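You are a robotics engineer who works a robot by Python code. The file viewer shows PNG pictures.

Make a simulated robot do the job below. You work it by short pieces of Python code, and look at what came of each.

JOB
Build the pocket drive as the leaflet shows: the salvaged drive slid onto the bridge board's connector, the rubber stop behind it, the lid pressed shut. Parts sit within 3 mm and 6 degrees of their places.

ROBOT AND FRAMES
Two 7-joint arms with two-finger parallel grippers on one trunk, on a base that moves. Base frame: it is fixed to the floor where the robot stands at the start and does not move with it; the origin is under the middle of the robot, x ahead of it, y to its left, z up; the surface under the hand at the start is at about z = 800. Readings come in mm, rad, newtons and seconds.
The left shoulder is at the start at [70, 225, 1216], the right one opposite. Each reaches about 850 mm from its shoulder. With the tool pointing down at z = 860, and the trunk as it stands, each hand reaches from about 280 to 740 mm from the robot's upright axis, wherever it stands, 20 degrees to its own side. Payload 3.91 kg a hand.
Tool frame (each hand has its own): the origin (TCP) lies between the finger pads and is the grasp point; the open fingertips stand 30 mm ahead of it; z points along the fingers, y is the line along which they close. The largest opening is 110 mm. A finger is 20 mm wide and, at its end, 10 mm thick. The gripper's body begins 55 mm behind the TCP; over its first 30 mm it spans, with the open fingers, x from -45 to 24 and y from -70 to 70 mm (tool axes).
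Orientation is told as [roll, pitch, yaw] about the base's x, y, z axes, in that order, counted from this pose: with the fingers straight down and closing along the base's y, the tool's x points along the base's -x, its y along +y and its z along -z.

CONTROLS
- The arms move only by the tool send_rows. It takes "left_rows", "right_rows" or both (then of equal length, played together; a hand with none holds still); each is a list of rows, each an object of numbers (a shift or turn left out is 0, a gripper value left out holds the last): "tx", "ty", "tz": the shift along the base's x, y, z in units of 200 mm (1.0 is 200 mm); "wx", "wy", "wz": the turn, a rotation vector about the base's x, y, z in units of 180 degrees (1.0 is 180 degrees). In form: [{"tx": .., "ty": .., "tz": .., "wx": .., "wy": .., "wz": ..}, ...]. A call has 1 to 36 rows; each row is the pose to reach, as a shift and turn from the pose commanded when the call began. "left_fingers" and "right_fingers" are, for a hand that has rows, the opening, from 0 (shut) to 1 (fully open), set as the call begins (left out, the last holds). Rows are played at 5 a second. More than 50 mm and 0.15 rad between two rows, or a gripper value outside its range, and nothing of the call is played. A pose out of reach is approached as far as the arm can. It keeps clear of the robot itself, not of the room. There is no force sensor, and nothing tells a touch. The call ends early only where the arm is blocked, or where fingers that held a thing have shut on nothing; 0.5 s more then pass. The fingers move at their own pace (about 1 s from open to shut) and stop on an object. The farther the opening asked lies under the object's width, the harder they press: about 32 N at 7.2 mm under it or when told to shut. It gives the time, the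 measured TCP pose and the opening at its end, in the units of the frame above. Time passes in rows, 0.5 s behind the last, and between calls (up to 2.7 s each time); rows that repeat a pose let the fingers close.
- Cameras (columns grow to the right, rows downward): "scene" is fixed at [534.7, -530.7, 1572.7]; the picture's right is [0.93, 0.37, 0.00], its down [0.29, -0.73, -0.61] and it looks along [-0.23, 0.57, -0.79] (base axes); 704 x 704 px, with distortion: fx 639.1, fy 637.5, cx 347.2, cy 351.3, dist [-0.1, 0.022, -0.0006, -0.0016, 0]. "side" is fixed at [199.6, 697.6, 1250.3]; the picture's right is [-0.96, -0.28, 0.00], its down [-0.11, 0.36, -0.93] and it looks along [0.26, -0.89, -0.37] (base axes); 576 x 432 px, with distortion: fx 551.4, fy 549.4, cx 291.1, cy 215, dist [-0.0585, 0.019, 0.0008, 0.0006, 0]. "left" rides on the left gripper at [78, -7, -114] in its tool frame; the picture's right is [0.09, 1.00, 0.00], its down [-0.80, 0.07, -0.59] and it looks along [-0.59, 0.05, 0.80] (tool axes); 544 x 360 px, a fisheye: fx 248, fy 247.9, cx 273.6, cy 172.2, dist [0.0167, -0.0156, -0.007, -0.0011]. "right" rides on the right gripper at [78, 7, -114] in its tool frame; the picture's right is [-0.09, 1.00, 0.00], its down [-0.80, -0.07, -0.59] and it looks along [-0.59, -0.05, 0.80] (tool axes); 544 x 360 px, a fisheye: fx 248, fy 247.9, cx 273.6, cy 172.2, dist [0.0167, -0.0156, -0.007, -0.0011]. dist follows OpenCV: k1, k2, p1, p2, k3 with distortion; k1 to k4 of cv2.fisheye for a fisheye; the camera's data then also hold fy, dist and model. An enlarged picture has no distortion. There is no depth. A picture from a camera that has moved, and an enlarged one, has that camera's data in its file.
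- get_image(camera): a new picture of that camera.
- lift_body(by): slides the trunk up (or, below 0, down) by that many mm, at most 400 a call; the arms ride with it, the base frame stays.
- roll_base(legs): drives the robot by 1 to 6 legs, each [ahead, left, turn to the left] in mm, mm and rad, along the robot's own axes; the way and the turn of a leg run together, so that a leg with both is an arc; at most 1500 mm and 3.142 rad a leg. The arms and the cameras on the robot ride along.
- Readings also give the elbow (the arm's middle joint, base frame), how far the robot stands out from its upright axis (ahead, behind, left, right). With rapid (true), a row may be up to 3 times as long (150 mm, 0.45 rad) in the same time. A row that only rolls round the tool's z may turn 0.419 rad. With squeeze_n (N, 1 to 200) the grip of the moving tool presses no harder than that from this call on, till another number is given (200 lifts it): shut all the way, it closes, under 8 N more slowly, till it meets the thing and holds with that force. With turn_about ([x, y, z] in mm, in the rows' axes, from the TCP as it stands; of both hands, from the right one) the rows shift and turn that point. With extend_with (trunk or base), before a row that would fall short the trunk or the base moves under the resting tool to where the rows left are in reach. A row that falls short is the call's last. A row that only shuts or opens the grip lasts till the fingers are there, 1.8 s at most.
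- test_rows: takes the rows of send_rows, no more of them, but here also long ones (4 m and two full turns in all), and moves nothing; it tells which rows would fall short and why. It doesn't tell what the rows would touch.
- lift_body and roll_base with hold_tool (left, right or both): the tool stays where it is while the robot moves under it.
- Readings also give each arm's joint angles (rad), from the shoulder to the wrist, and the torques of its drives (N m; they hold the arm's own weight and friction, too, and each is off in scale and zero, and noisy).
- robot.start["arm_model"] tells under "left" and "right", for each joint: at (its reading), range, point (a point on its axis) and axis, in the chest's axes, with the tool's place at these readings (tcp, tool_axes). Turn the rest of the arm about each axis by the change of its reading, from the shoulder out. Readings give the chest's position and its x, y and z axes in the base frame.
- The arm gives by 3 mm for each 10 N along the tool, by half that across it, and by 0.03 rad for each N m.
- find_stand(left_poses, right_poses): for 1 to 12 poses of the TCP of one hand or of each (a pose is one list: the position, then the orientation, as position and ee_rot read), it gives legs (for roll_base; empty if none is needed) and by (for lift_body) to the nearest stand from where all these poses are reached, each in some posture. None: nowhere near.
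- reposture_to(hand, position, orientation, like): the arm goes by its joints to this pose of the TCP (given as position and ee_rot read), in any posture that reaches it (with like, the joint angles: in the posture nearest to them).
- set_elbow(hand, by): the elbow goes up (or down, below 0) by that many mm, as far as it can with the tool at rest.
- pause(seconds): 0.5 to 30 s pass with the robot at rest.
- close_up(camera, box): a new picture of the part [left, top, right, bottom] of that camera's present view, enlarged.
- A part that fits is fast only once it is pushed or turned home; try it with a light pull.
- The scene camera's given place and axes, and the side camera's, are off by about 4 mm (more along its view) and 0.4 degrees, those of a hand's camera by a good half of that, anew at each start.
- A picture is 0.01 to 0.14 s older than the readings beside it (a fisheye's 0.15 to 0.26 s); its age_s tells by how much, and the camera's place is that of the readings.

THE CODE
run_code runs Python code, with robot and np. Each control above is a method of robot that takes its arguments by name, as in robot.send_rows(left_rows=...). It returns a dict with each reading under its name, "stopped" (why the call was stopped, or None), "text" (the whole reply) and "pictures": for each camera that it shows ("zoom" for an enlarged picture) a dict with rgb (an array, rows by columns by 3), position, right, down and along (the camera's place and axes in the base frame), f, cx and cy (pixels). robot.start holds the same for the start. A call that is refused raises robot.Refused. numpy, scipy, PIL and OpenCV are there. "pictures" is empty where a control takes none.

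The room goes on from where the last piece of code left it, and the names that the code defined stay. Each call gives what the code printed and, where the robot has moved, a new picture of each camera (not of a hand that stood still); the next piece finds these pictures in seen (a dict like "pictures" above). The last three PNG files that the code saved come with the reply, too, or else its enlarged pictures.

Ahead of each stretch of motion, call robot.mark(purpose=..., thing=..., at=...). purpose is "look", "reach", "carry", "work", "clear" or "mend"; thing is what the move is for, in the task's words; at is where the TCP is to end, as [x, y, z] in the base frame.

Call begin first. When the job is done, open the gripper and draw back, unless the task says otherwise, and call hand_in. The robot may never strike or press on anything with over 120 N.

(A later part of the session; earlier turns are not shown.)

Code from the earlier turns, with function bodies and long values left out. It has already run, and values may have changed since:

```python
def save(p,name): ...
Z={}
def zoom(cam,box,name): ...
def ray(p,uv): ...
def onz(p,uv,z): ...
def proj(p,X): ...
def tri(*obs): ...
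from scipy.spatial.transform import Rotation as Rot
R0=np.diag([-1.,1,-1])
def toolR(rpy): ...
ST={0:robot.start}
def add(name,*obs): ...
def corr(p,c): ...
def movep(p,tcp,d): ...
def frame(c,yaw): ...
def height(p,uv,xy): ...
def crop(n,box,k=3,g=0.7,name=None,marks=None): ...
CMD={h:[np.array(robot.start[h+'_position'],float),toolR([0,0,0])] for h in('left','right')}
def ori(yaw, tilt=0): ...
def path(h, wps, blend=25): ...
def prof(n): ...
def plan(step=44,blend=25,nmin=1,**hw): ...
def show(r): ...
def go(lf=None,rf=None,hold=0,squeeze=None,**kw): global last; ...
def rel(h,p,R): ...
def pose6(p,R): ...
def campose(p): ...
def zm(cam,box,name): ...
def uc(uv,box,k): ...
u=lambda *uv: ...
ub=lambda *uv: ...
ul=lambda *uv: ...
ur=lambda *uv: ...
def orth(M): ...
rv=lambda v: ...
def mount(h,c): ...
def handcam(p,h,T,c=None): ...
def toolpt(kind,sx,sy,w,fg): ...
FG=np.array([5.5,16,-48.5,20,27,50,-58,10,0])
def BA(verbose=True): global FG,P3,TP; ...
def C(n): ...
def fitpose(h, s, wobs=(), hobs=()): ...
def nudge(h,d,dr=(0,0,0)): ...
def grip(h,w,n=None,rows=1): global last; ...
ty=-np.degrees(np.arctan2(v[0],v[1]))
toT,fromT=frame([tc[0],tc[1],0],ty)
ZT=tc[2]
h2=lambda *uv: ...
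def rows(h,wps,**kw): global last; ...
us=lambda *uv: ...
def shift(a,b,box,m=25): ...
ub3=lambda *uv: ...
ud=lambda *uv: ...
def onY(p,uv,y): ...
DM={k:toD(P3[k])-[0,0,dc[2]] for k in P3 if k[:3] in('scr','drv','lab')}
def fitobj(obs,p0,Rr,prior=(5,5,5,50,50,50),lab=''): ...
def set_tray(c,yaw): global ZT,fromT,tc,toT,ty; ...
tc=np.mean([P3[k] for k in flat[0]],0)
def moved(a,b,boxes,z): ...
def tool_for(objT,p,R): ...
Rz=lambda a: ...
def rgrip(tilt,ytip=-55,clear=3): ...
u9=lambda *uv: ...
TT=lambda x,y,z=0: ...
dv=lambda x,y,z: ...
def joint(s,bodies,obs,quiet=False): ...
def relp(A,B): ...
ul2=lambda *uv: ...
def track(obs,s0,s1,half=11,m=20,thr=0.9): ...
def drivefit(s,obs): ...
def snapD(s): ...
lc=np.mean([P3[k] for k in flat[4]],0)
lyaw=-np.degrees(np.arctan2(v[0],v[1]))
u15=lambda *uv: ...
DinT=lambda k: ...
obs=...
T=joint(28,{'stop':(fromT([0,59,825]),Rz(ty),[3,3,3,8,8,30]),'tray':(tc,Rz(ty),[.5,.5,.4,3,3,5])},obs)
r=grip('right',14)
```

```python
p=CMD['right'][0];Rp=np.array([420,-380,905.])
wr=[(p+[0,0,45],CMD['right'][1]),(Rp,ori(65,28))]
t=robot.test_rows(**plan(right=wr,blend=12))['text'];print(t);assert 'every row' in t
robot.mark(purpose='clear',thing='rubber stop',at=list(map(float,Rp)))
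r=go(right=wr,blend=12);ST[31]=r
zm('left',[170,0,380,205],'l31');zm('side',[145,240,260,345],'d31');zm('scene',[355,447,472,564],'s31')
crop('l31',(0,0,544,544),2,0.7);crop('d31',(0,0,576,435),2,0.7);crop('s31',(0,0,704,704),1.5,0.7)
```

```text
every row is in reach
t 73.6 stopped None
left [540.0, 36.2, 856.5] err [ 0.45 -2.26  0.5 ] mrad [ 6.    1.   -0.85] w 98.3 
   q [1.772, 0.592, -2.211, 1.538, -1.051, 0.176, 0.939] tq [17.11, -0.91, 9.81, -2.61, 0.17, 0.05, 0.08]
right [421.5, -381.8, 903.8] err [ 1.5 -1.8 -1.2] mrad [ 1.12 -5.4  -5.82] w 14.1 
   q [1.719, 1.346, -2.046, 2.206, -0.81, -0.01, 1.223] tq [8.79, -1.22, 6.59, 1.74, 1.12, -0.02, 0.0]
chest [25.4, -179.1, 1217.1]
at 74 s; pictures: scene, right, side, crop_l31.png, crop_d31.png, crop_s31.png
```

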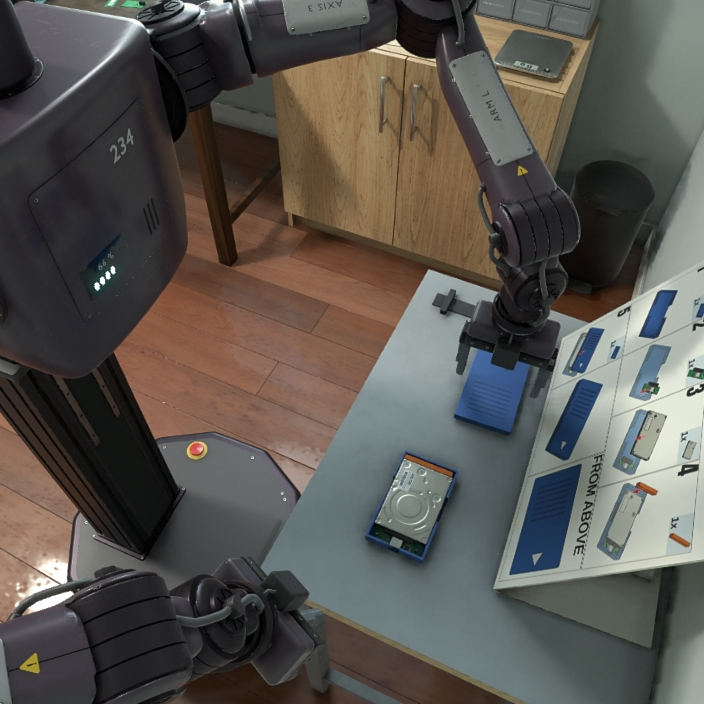

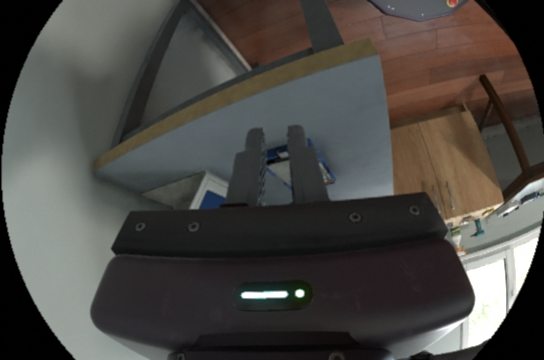

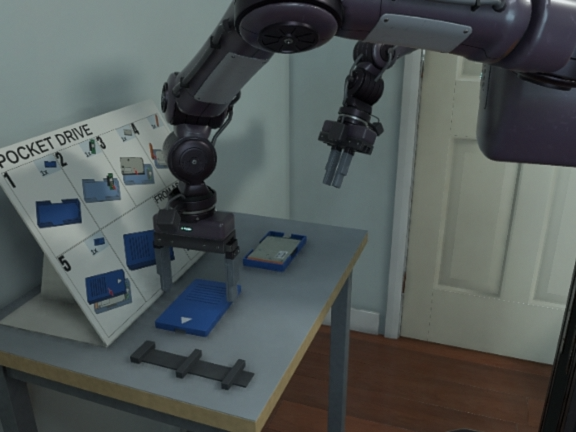

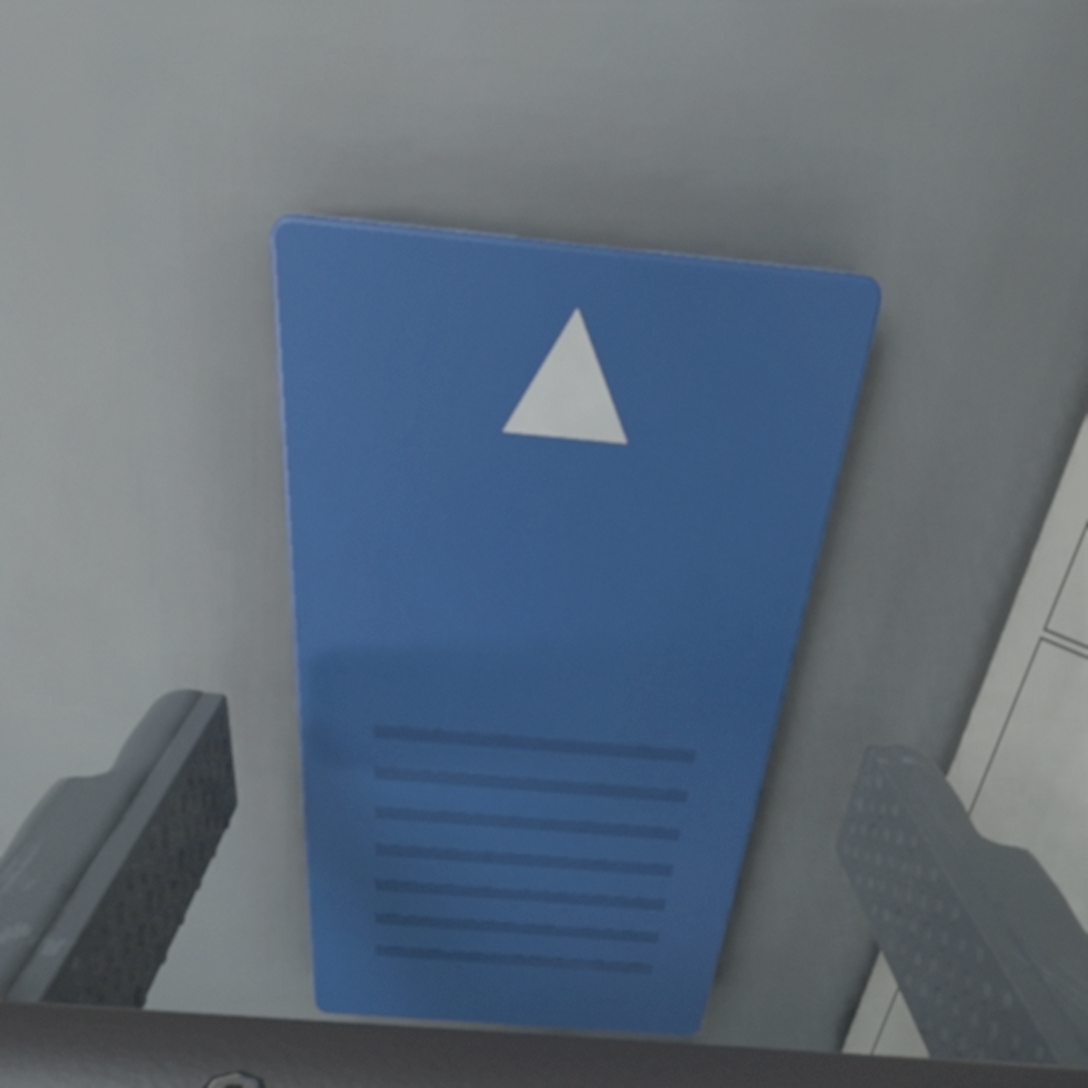

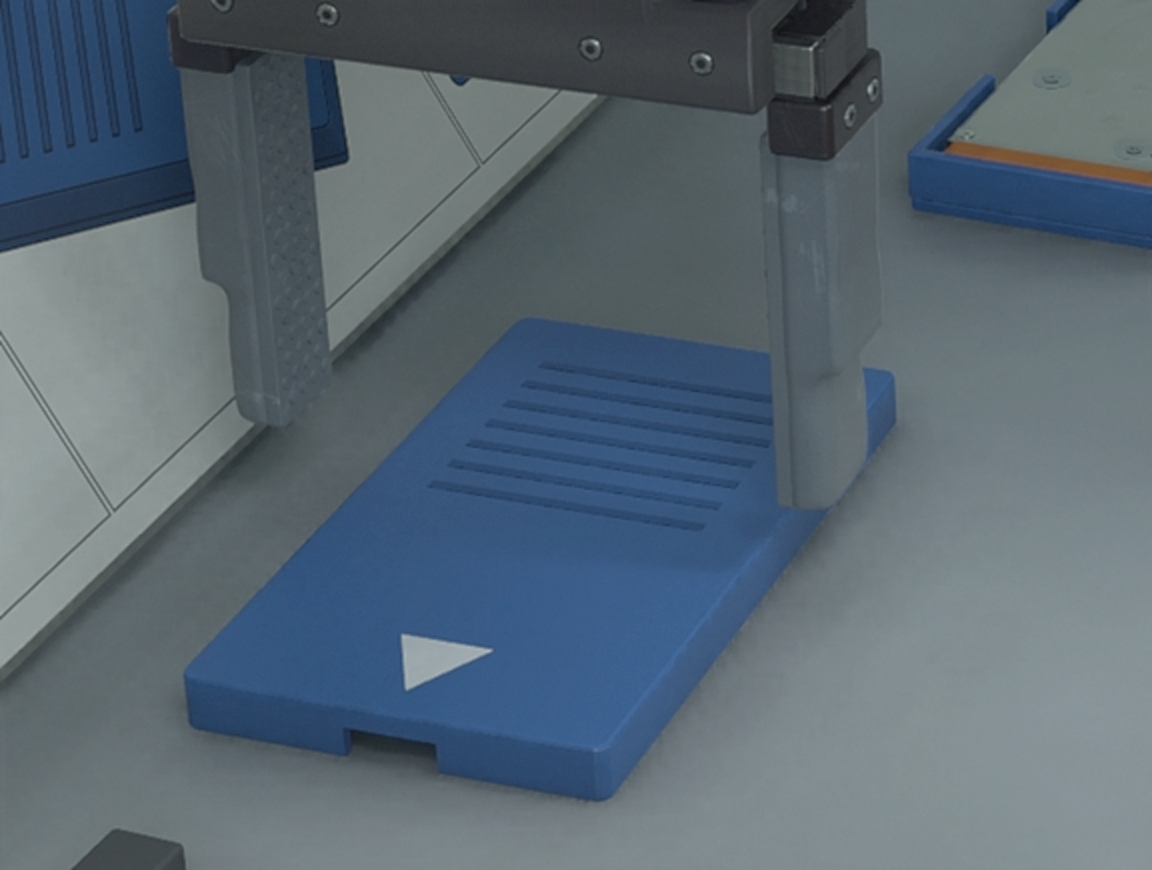

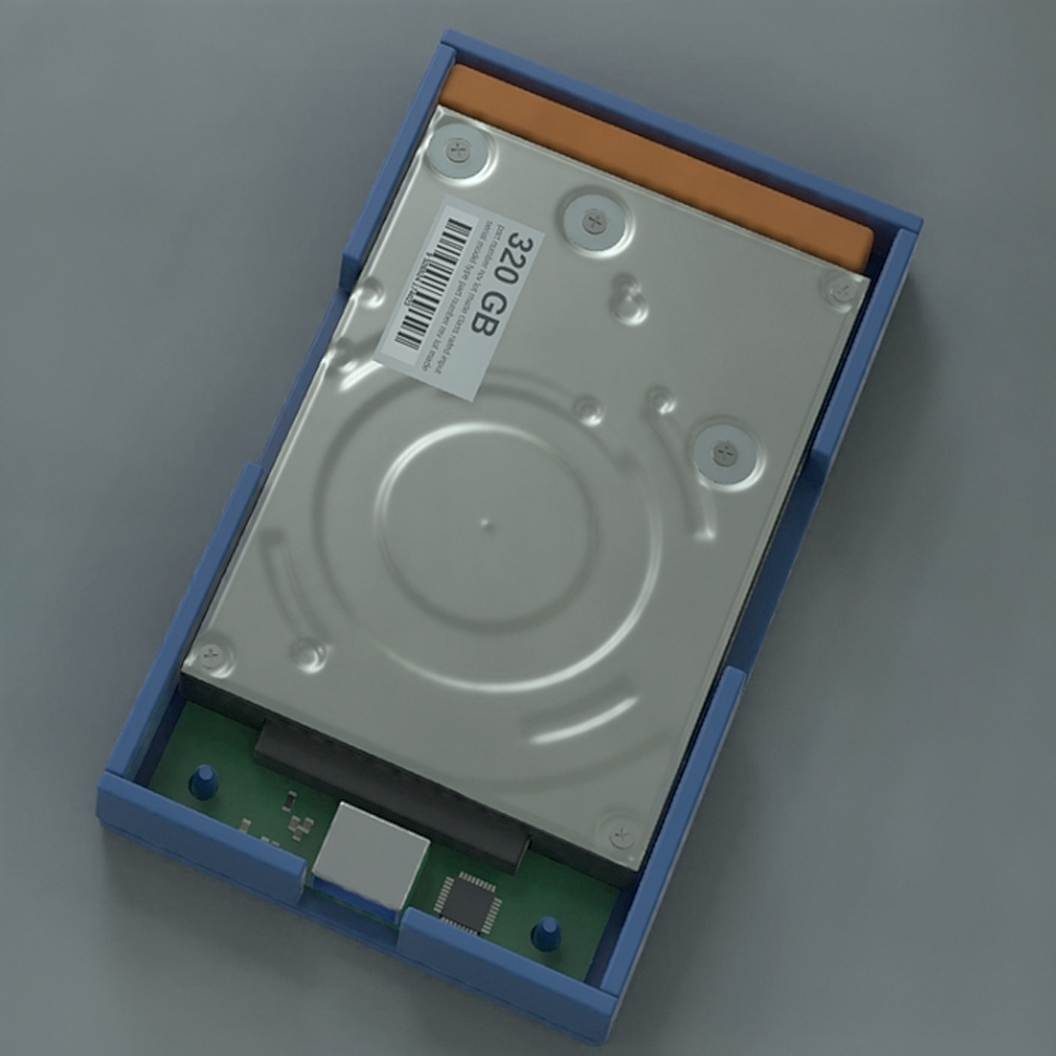

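```python
f,th=moved('s26','s31',[(280,85,325,130),(455,285,505,335),(50,510,150,570),(280,580,420,690)],ZT-1);set_tray(f(tc),ty+th);print(tc,ty)
print('stop',toT(onz(C('s31'),[u15(456,62),u15(876,228),u15(438,99),u15(862,267)],ZT-1.7)))
print('tray',toT(onz(C('s31'),[u15(447,28),u15(925,220),u15(96,782),u15(612,1011)],ZT)))
toL,fromL=frame(lc,lyaw)
w=ST[31]['left_gripper_width']
T=fitpose('left',31,[('l31',h2(*uv),P3[k]) for k,uv in {'arrow_tip':(578,307),'arrow-x':(501,432),'arrow+x':(629,444),'lid-x+y':(272,222),'lid+x+y':(884,280),'lid-x-y':(316,1011),'lid+x-y':(698,1036)}.items()],
 [('d31',h2(327,14),'b1',1,1),('d31',h2(590,47),'b1',1,-1),('d31',h2(701,62),'b2',1,-1),('d31',h2(850,116),'scr',1,-1),('d31',h2(873,90),'scr',-1,-1),('d31',h2(779,504),'tip',1,-1)])
print(toL(T[0]))
q=C('l31')
print('edges -x',toL(onz(q,[h2(278,320),h2(295,620),h2(312,940)],lc[2]-.3)));print('+x',toL(onz(q,[h2(872,335),h2(795,650),h2(718,960)],lc[2]-.3)))
print('+y',toL(onz(q,[h2(400,231),h2(760,268)],lc[2]-.3)),'-y',toL(onz(q,[h2(400,1016),h2(620,1031)],lc[2]-.3)))
LM={k:toL(P3[k]) for k in P3 if k[:3] in('lid','arr')}
for k,a,b,c_ in [('r1-x',(373,732),(703,527),(240,306)),('r1+x',(695,756),(429,484),(463,376)),('r7+x',(651,968),(541,365),(417,532))]:
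    X,e=tri((q,h2(*a)),(C('d31'),h2(*b)),(C('s_lid'),c_));LM[k]=toL(X);print(np.array(e))
LM['r7-x']=toL(tri((q,h2(376,950)),(C('s_lid'),(188,458)))[0])
print(LM)
print('cmd-true',CMD['left'][0]-T[0],Rot.from_matrix(CMD['left'][1]@T[1].T).as_rotvec()*1e3)
```

```text
[ 487.9  -180.39  813.33] -2.8814366266838234
stop [[-34.98  62.09 811.63]
 [ 32.52  62.5  811.63]
 [-35.12  55.03 811.63]
 [ 32.73  55.52 811.63]]
tray [[-38.17  66.05 813.33]
 [ 38.83  65.92 813.33]
 [-38.59 -65.84 813.33]
 [ 38.53 -65.75 813.33]]
left pose [541.19  37.39 855.61] [ -0.15   0.35 -90.08] d [ 1.19  1.19 -0.89  0.15  1.56 -1.11] res [ 0.2  0.3  0.9  0.  -0.3  0.2 -1.1 -1.8 -0.1  1.5  0.5 -0.2  0.3 -0.5  0.2 -0.5  0.1  0.2 -0.1 -0.   0.4 -0.1  0.6 -0.1 -0.8  0.3]
[ 1.64 -1.07 45.59]
edges -x [[-40.62  57.11  -0.3 ]
 [-40.69  15.28  -0.3 ]
 [-41.03 -49.93  -0.3 ]]
+x [[ 41.07  62.27  -0.3 ]
 [ 41.16  17.2   -0.3 ]
 [ 41.04 -48.09  -0.3 ]]
+y [[-24.    68.58  -0.3 ]
 [ 23.96  68.58  -0.3 ]] -y [[-23.36 -68.75  -0.3 ]
 [ 23.79 -69.05  -0.3 ]]
[0.2  0.21 0.06]
[0.17 0.25 0.09]
[0.25 0.15 0.11]
{'arrow_tip': array([ 0.23, 62.08,  0.38]), 'arrow-x': array([-8.99, 45.9 ,  0.49]), 'arrow+x': array([ 9.36, 45.81,  0.42]), 'lid-x+y': array([-40.86,  68.49,  -0.06]), 'lid+x+y': array([40.86, 68.35, -0.04]), 'lid-x-y': array([-40.76, -68.32,   0.11]), 'lid+x-y': array([ 40.76, -68.52,  -0.01]), 'r1-x': array([-27.98,  -2.8 ,   0.86]), 'r1+x': array([28.1 , -2.67,  0.67]), 'r7+x': array([ 27.85, -50.67,   0.51]), 'r7-x': array([-28.08, -50.77,   0.49])}
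cmd-true [-1.64  1.07  0.39] [-6.15 -2.56  1.97]
at 74 s; pictures: none, as the robot has not moved
```

```python
CMD['left']=[(CMD['left'][0]+3*T[0])/4,T[1].copy()]
RLid=ori(lyaw-90)
robot.mark(purpose='reach',thing='lid',at=[float(lc[0]),float(lc[1]),832.6])
go(left=[([lc[0]+0.1,lc[1],832.6],RLid)],step=12)
r=grip('left',0,14);ST[32]=r
zm('left',[170,0,380,205],'l32')
g=fromT([0,0,851]);p=CMD['left'][0]
wl=[(p+[0,0,32],RLid),((p+g)/2*[1,1,0]+[-5,0,866],ori(-181.5)),(g+[0,0,14],ori(ty-270)),(g,ori(ty-270))]
a=plan(left=wl,blend=5,step=46);print(len(a['left_rows']),[round(x['wz'],2) for x in a['left_rows']])
print(robot.test_rows(**a)['text'])
```

```text
t 75.1 stopped None
left [542.3, 38.4, 832.2] err [ 2.65 -0.06 -0.4 ] mrad [-3.   -2.    0.15] w 98.3 
   q [1.719, 0.588, -2.217, 1.51, -1.009, 0.154, 0.925] tq [17.12, -1.16, 9.7, -2.3, 0.11, 0.11, 0.05]
right [421.5, -381.8, 903.9] err [ 1.5 -1.8 -1.1] mrad [ 1.5  -4.6  -5.35] w 14.1 
   q [1.719, 1.346, -2.046, 2.206, -0.81, -0.01, 1.223] tq [9.22, -0.87, 6.6, 1.36, 0.96, 0.05, -0.03]
chest [25.4, -179.1, 1217.1]
t 76.7 stopped None
left [540.7, 39.1, 833.3] err [1.05 0.64 0.7 ] mrad [-7.    2.   -0.86] w 82.1 
   q [1.719, 0.595, -2.217, 1.51, -1.009, 0.157, 0.92] tq [16.79, -0.69, 9.73, -2.28, 0.27, 0.16, 0.07]
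right [421.4, -381.7, 903.9] err [ 1.4 -1.7 -1.1] mrad [ 1.5  -4.6  -5.35] w 14.1 
   q [1.719, 1.346, -2.046, 2.206, -0.81, -0.01, 1.223] tq [9.0, -0.49, 6.43, 1.65, 0.94, 0.09, -0.02]
chest [25.3, -179.1, 1217.1]
27 [0.0, -0.02, -0.07, -0.11, -0.15, -0.19, -0.23, -0.28, -0.32, -0.36, -0.4, -0.45, -0.49, -0.53, -0.57, -0.62, -0.66, -0.7, -0.74, -0.79, -0.83, -0.87, -0.91, -0.96, -0.99, 0.98, 0.98]
left hand would fall short: row 26, 27 (row 26: joint 5, 7 at its end (1 is at the shoulder); short by 2.0 mm and 1.292 rad; another posture of the arm reaches the last pose; with extend_with the robot looks for a place from which the rows are in reach)
at 77 s; pictures: scene, left, side, l32.png
```

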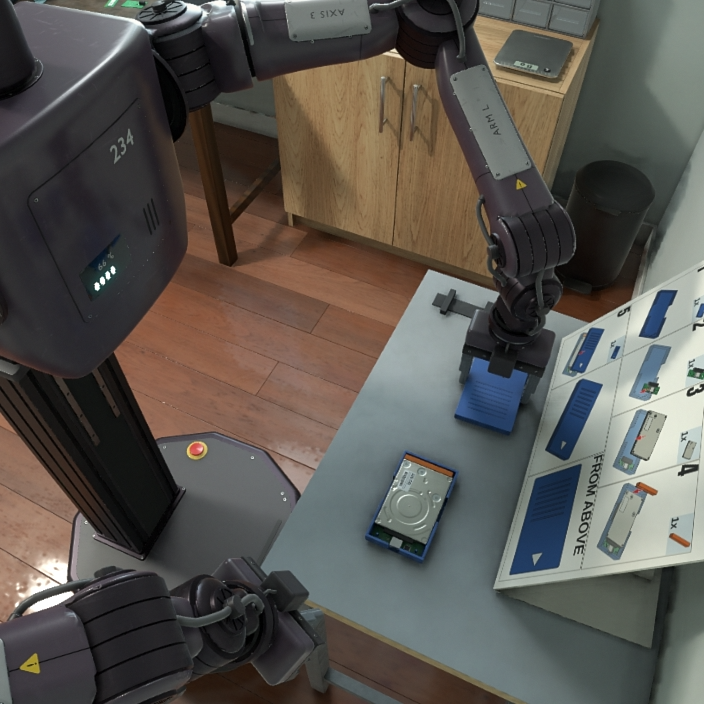

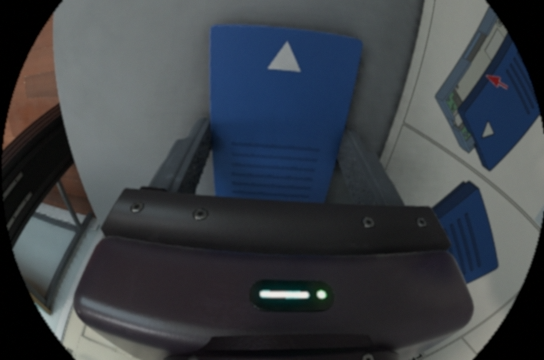

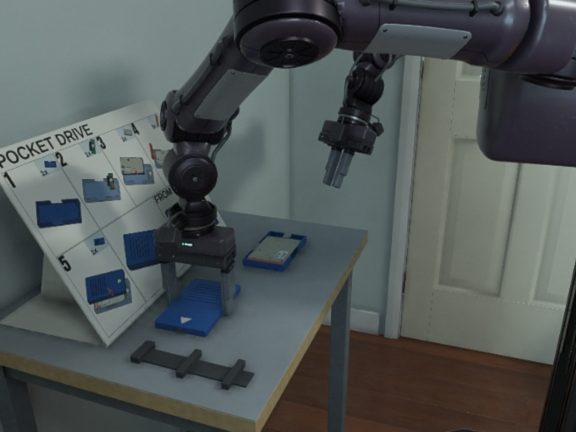

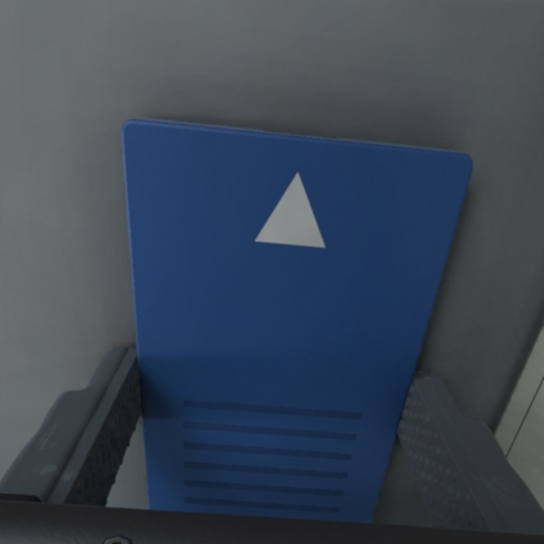

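```python
robot.mark(purpose='carry',thing='lid',at=list(map(float,fromT([0,0,838]))))
go(left=[(p+[-2,-3,18],ori(lyaw-95))],step=16)
zm('left',[170,0,380,205],'l32b');s=shift('l32','l32b',(240,160,340,260));print(s);assert abs(s[:2]).max()<1.5
g=fromT([0,0,851])
wl=[(p+[-10,-18,32],ori(-105)),((p+g)/2*[1,1,0]+[-5,0,866],ori(-181.5)),(g+[0,0,14],ori(ty-270)),(g,ori(ty-270))]
t=robot.test_rows(**plan(left=wl,blend=5,step=46))['text'];print(t);assert 'every row' in t
r=go(left=wl,blend=5,step=46);ST[33]=r
zm('left',[170,0,380,205],'l33');zm('side',[228,210,324,282],'d33');zm('scene',[355,440,480,565],'s33');zm('right',[255,125,345,205],'r33')
print(shift('l32','l33',(240,160,340,260)))
crop('l33',(0,0,544,544),2,0.7);crop('d33',(0,0,576,435),2,0.6);crop('s33',(0,0,704,704),1.5,0.6)
```

```text
t 77.8 stopped None
left [537.1, 34.5, 851.3] err [-0.55 -0.96  0.7 ] mrad [-4.15 -1.66  4.42] w 82.1 
   q [1.763, 0.6, -2.213, 1.552, -1.035, 0.166, 0.862] tq [16.49, -1.54, 9.97, -2.6, 0.19, 0.04, 0.18]
right [421.5, -381.7, 903.8] err [ 1.5 -1.7 -1.2] mrad [ 1.5  -4.6  -5.35] w 14.1 
   q [1.719, 1.346, -2.046, 2.206, -0.81, -0.01, 1.223] tq [8.97, -1.09, 6.82, 1.63, 0.93, 0.09, -0.07]
chest [25.3, -179.0, 1217.1]
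[ 0.13 -0.01  1.  ]
every row is in reach
t 83.2 stopped None
left [488.9, -180.1, 850.1] err [ 1.    0.29 -0.9 ] mrad [7.14 2.66 4.5 ] w 82.1 
   q [1.815, 0.028, -2.248, 1.524, -0.915, 0.274, -1.682] tq [16.4, 0.48, 9.53, -3.2, 0.26, -0.08, 0.21]
right [421.8, -381.3, 903.7] err [ 1.8 -1.3 -1.3] mrad [ 1.5  -4.6  -5.35] w 14.1 
   q [1.721, 1.342, -2.042, 2.208, -0.813, -0.012, 1.23] tq [9.24, -0.45, 6.85, 1.86, 0.97, 0.13, -0.07]
chest [24.5, -180.5, 1216.6]
[0.04 0.1  0.99]
at 83 s; pictures: scene, left, side, crop_l33.png, crop_d33.png, crop_s33.png
```

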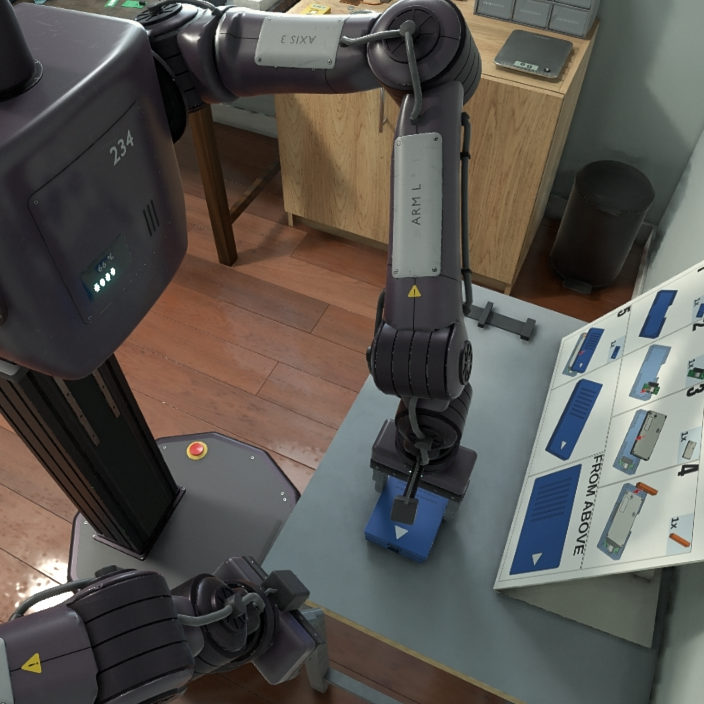

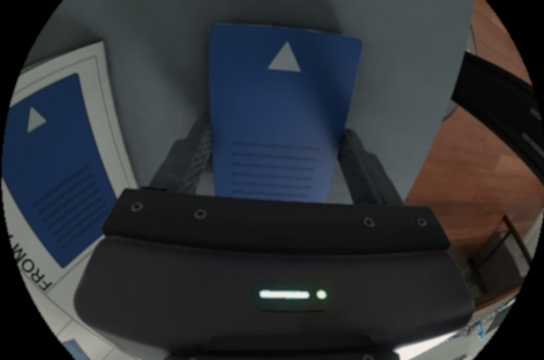

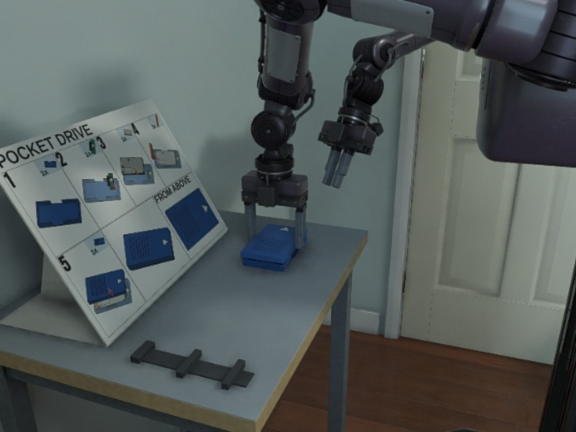

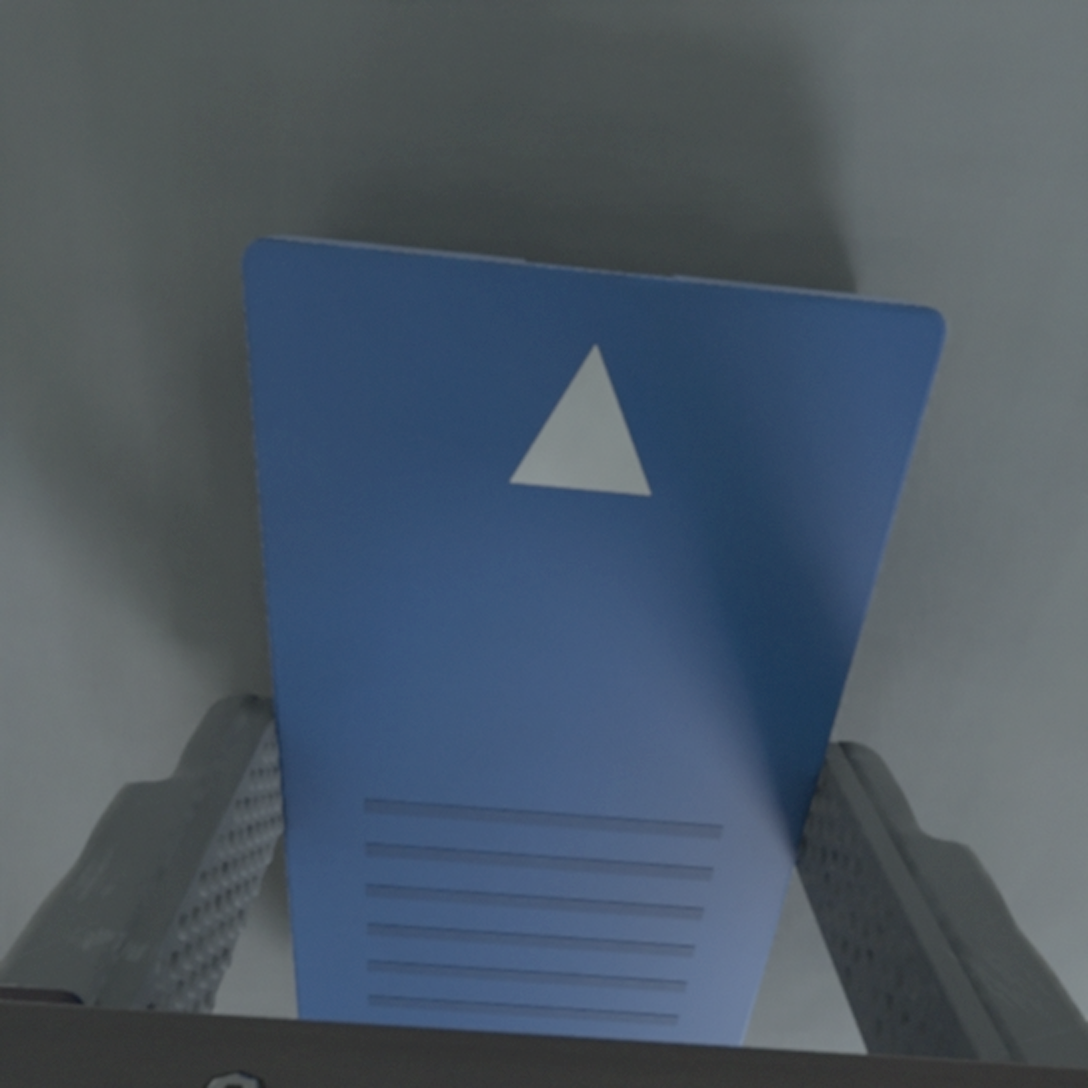

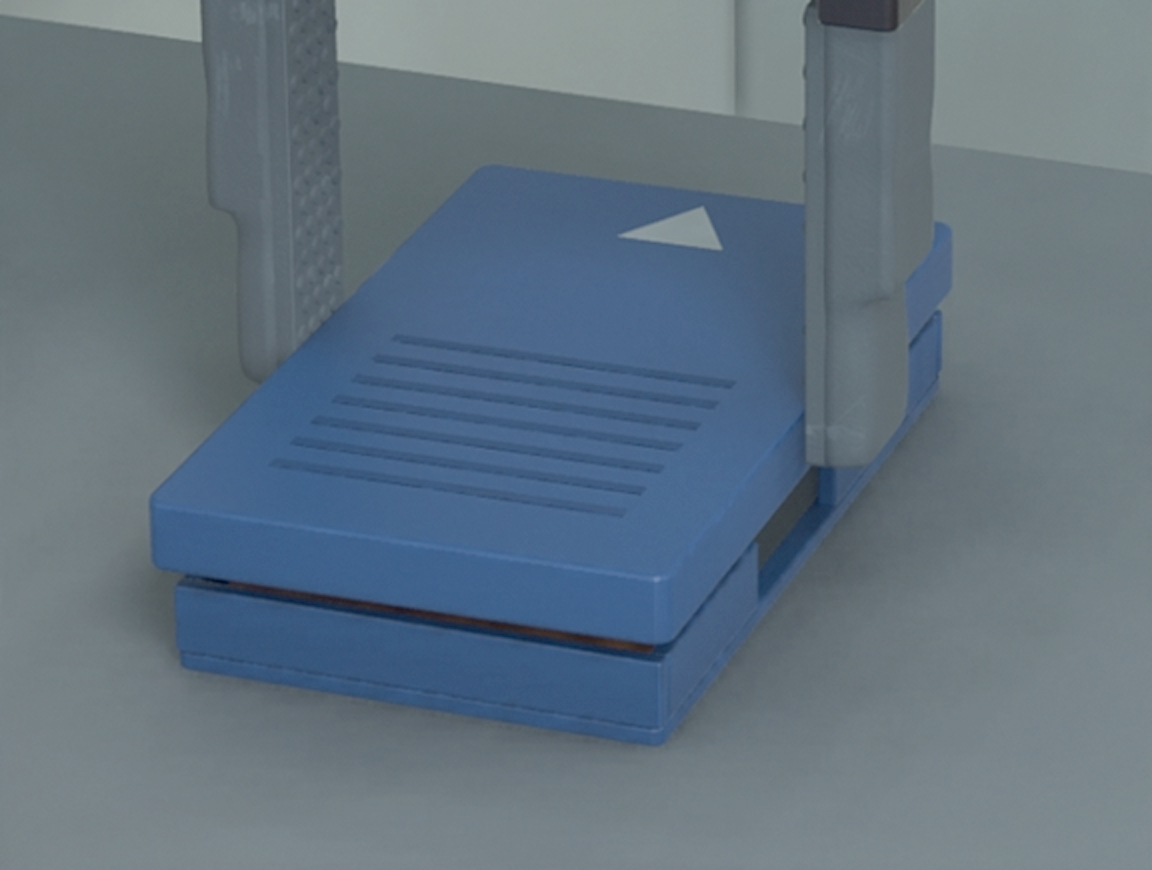

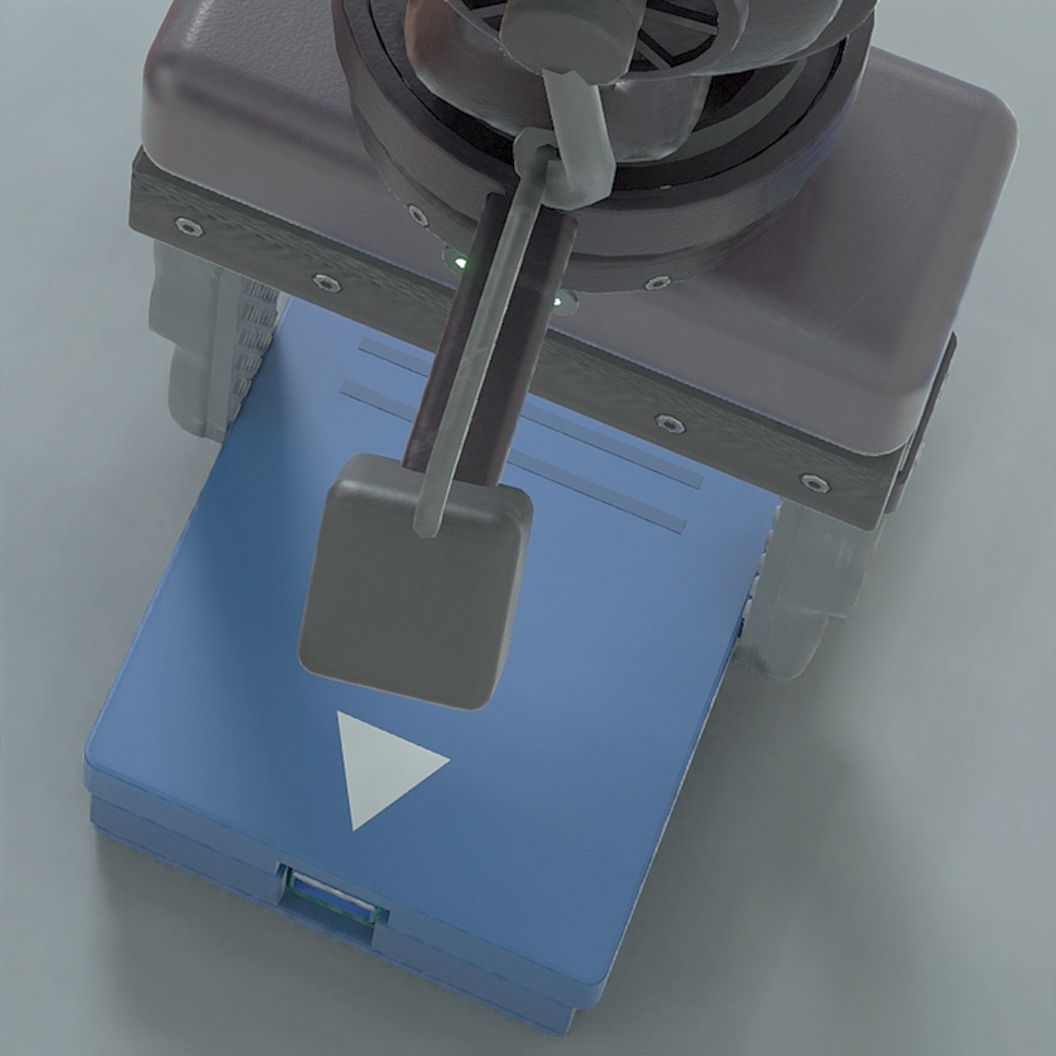

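```python
AT,AM,AP=(0,62.1,.42),(-9.18,45.87,.42),(9.18,45.87,.42)
rib=lambda k,sx:(28*sx,-2.73-8*(k-1),.6)
obs=[('l33',h2(*uv),'lid',X) for uv,X in [((596.5,343),AT),((508,483),AM),((652.5,496),AP),((364,806),rib(1,-1)),((722,832),rib(1,1)),((369,1000),rib(6,-1)),((677,1019),rib(6,1))]]
obs+=[('d33',h2(*uv),'lid',X) for uv,X in [((704,206),AT),((616,236),AM),((723,251),AP),((394,338),rib(1,-1)),((736,384),rib(1,1)),((271,463),rib(7,-1)),((626,513),rib(7,1)),((148,500),(-40.8,-68.4,0)),((666,581),(40.8,-68.4,0)),((483,164),(-40.8,68.4,0))]]
obs+=[('s33',u15(*uv),'lid',X) for uv,X in [((353.5,831),AT),((451,760),AM),((336.5,710),AP),((342,387),rib(1,1)),((683,527),rib(1,-1)),((361,343),rib(2,1)),((701,482),rib(2,-1))]]
obs+=[('s33',u15(*uv),'left',toolpt(k,1,sy,82.1,FG)) for uv,k,sy in [((188.5,227),'b2',1),((327,283),'b1',1),((669,424),'b1',-1),((815,483),'b2',-1)]]
tro=[('s31',u15(*uv),'tray',X) for uv,X in [((446,27),(-38.5,66,0)),((924,220),(38.5,66,0)),((96,783),(-38.5,-66,0)),((612,1012),(38.5,-66,0)),((205.5,772),(-25.95,-55.8,-5.65)),((550,923),(25.95,-55.8,-5.65))]]
tro+=[('d33',h2(*uv),'tray',X) for uv,X in [((173,585),(38.5,66,0)),((663,661),(-38.5,66,0)),((758,543),(-38.5,24,0)),((943,311),(-38.5,-66,0))]]
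obs33=obs
def lidfit(s,obs,z):
    T=joint(s,{'lid':(fromT([0,0,z]),Rz(ty+180),[3,3,3,15,15,30]),'tray':(tc,Rz(ty),[1,1,.3,1.5,1.5,10])},obs)
    print('tray',T['tray'][0],Rot.from_matrix(T['tray'][1]).as_euler('zyx',degrees=True),'\nlid in tray',relp(T['tray'],(T['lid'][0],T['lid'][1]@Rz(180))));return T
T=lidfit(33,obs+tro,828)
print('lid in tool',relp(T['left'],(T['lid'][0],T['lid'][1]@Rz(-90)@R0)))
print('cmd-true',CMD['left'][0]-T['left'][0],Rot.from_matrix(CMD['left'][1]@T['left'][1].T).as_rotvec()*1e3)
```

```text
rms 0.5268486161654975 []
tray [ 488.   -180.36  813.21] [-2.93  0.01  0.  ] 
lid in tray (array([ 0.55,  1.11, 14.67]), array([0.33, 0.22, 0.28]))
lid in tool (array([-0.78, -0.  , 22.74]), array([-0.  ,  0.09, -0.  ]))
cmd-true [-0.76 -0.18  0.38] [-6.77 -3.71 -5.  ]
at 83 s; pictures: none, as the robot has not moved
```

```python
r=rows('left',[nudge('left',dv(-0.65,-1.0,z),(-0.28,-0.22,-0.33)) for z in (-1.5,-3.0)])
def snapL(s,z,tro_=None):
    ST[s]=last;zm('left',[170,0,380,205],f'l{s}');zm('side',[228,210,324,282],f'd{s}');zm('scene',[355,440,480,565],f's{s}')
    T=lidfit(s,track(obs33,33,s,m=55,thr=0.9)+(tro_ or tro),z)
    crop(f'd{s}',(0,0,576,435),2,0.6);crop(f's{s}',(20,380,520,704),2,0.6);return T
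# predict-and-search tracking, so that ribs are not mixed up
def track2(obs,s0,s1,dX,half=11,m=6,thr=0.88):
    out=[]
    for n,uv,b,X in obs:
        n1=n[0]+str(s1);x,y=int(round(uv[0])),int(round(uv[1]))
        if n[0] in 'lr':o=np.zeros(2)
        else:
            W=T33[b][0]+T33[b][1]@np.array(X);o=np.diff(proj(C(n),[W,W+dX]),axis=0)[0]
        o=np.round(o).astype(int);Z['_t']={'rgb':np.roll(Z[n1]['rgb'],(-o[1],-o[0]),(0,1))}
        try:s=shift(n,'_t',(x-half,y-half,x+half+1,y+half+1),m)
        except Exception as e:continue
        finally: del Z['_t']
        if s[2]>thr:out.append((n1,tuple(np.array(uv)+s[:2]+o),b,X))
    print(len(out),'of',len(obs));return out
T33=T
def snapL(s,dz,tro_=None):
    ST[s]=last;zm('left',[170,0,380,205],f'l{s}');zm('side',[228,210,324,282],f'd{s}');zm('scene',[355,440,480,565],f's{s}')
    T=lidfit(s,track2(obs33,33,s,dv(-.55,-1.1,dz))+(tro_ or tro),828+dz)
    crop(f'd{s}',(0,0,576,435),2,0.6);crop(f's{s}',(20,380,520,704),2,0.6);return T
T=snapL(34,-3)
```

```text
t 83.9 stopped None
left [488.0, -181.5, 849.3] err [ 0.8  -0.14  1.3 ] mrad [3.79 1.89 2.26] w 82.1 
   q [1.812, 0.03, -2.25, 1.529, -0.904, 0.265, -1.688] tq [15.85, 0.17, 9.07, -2.9, 0.37, -0.03, 0.21]
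right [421.7, -381.3, 903.7] err [ 1.7 -1.3 -1.3] mrad [ 1.5  -4.6  -5.35] w 14.1 
   q [1.721, 1.342, -2.042, 2.208, -0.813, -0.012, 1.23] tq [9.14, -0.56, 6.96, 1.63, 0.98, 0.11, -0.02]
chest [24.4, -180.6, 1216.6]
20 of 28
rms 0.5301689044254527 []
tray [ 488.   -180.36  813.21] [-2.93  0.01  0.  ] 
lid in tray (array([-0.48, -0.01, 12.65]), array([-0.11,  0.02, -0.06]))
at 84 s; pictures: scene, side, s34.png, crop_d34.png, crop_s34.png
```

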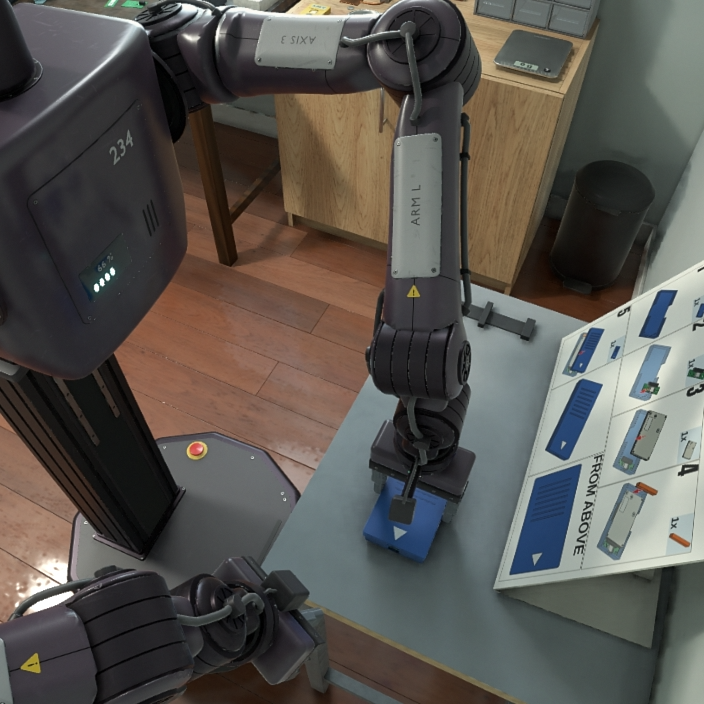

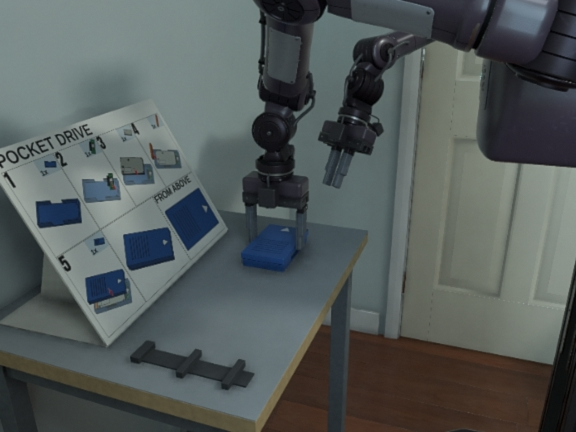

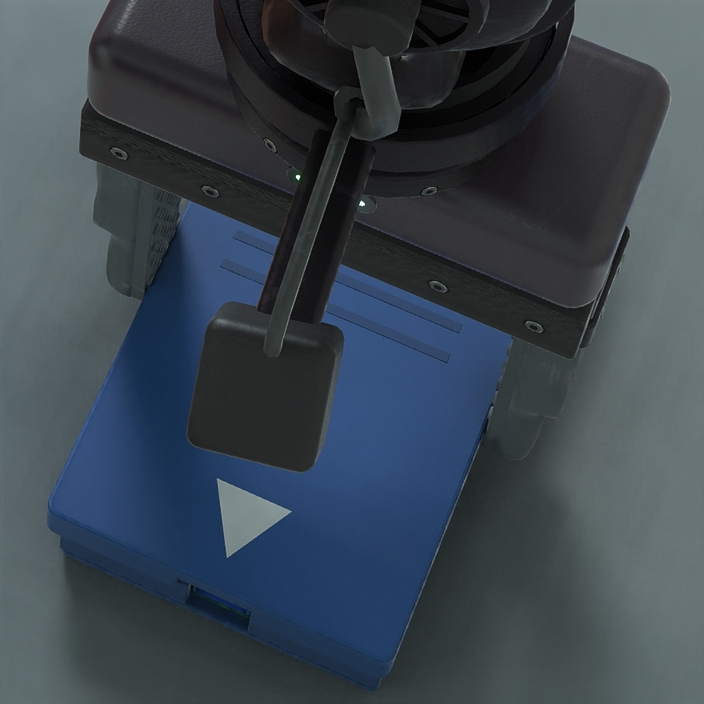

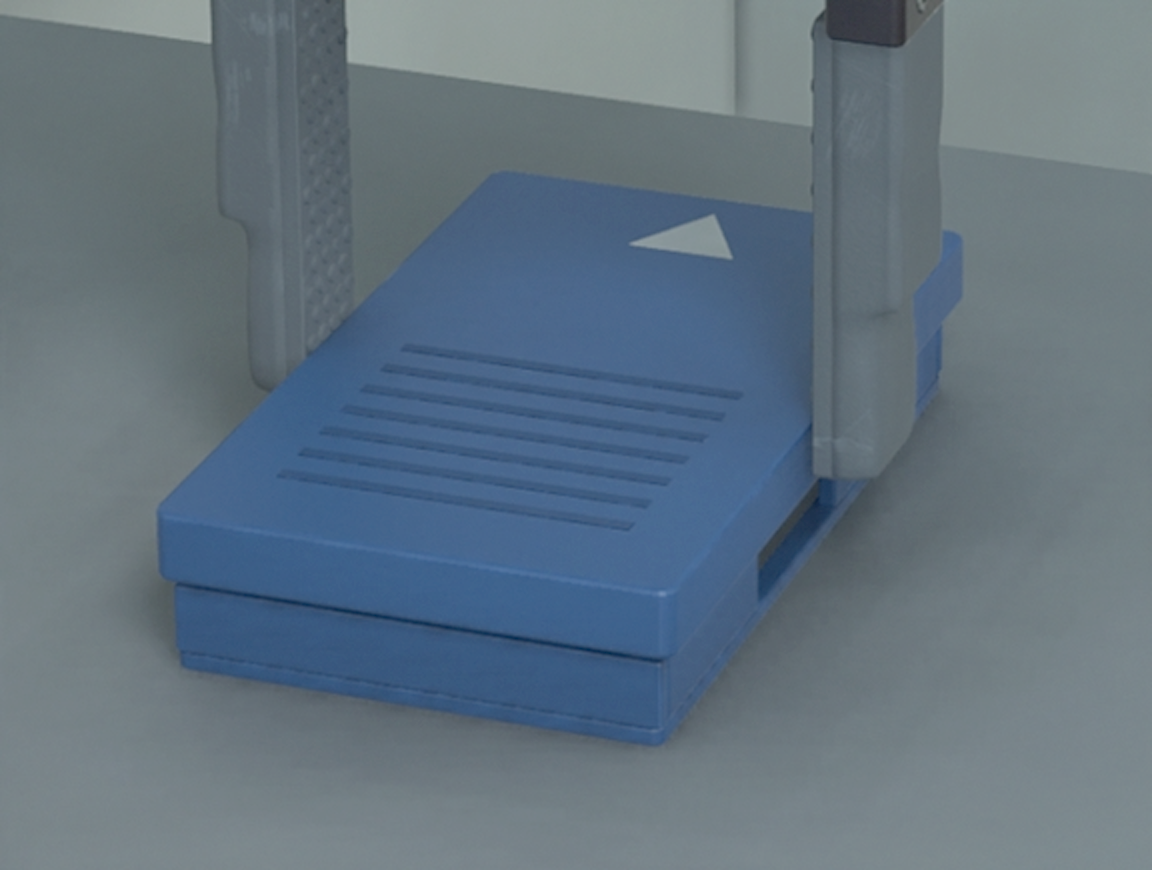

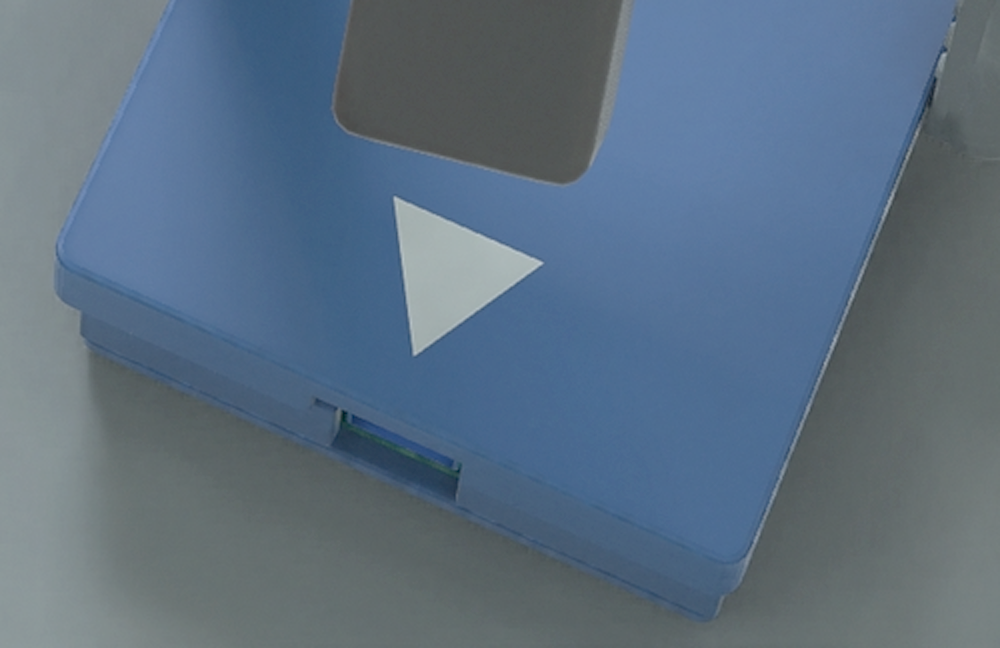

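```python
r=rows('left',[nudge('left',dv(0.38,0,z),(0,0,0.08)) for z in (-0.7,-1.7,-3,-4.5,-6)])
T=snapL(35,-8.5)
print('tray shift',shift('d34','d35',(80,315,120,345),6),shift('d34','d35',(305,355,350,380),6),shift('s34','s35',(355,672,395,700),6))
```

```text
t 85.2 stopped None
left [487.7, -180.7, 843.0] err [0.12 0.68 1.  ] mrad [5.78 1.79 2.86] w 82.1 
   q [1.798, 0.021, -2.257, 1.515, -0.899, 0.258, -1.689] tq [16.24, -0.27, 9.3, -3.24, 0.65, -0.05, 0.15]
right [421.4, -380.8, 904.4] err [ 1.4 -0.8 -0.6] mrad [ 1.5  -4.6  -5.35] w 14.1 
   q [1.721, 1.342, -2.042, 2.208, -0.813, -0.012, 1.23] tq [8.96, -0.51, 6.54, 1.58, 0.98, 0.04, 0.0]
chest [24.4, -180.4, 1216.6]
26 of 28
rms 0.49987616796506057 []
tray [ 488.   -180.36  813.21] [-2.93  0.01  0.  ] 
lid in tray (array([ 0.01, -0.45,  6.68]), array([-0.03, -0.07,  0.04]))
tray shift [ 0.07 -0.09  0.99] [-0.05 -0.06  0.99] [-6.    2.64  0.78]
at 85 s; pictures: scene, left, side, s35.png, crop_d35.png, crop_s35.png
```

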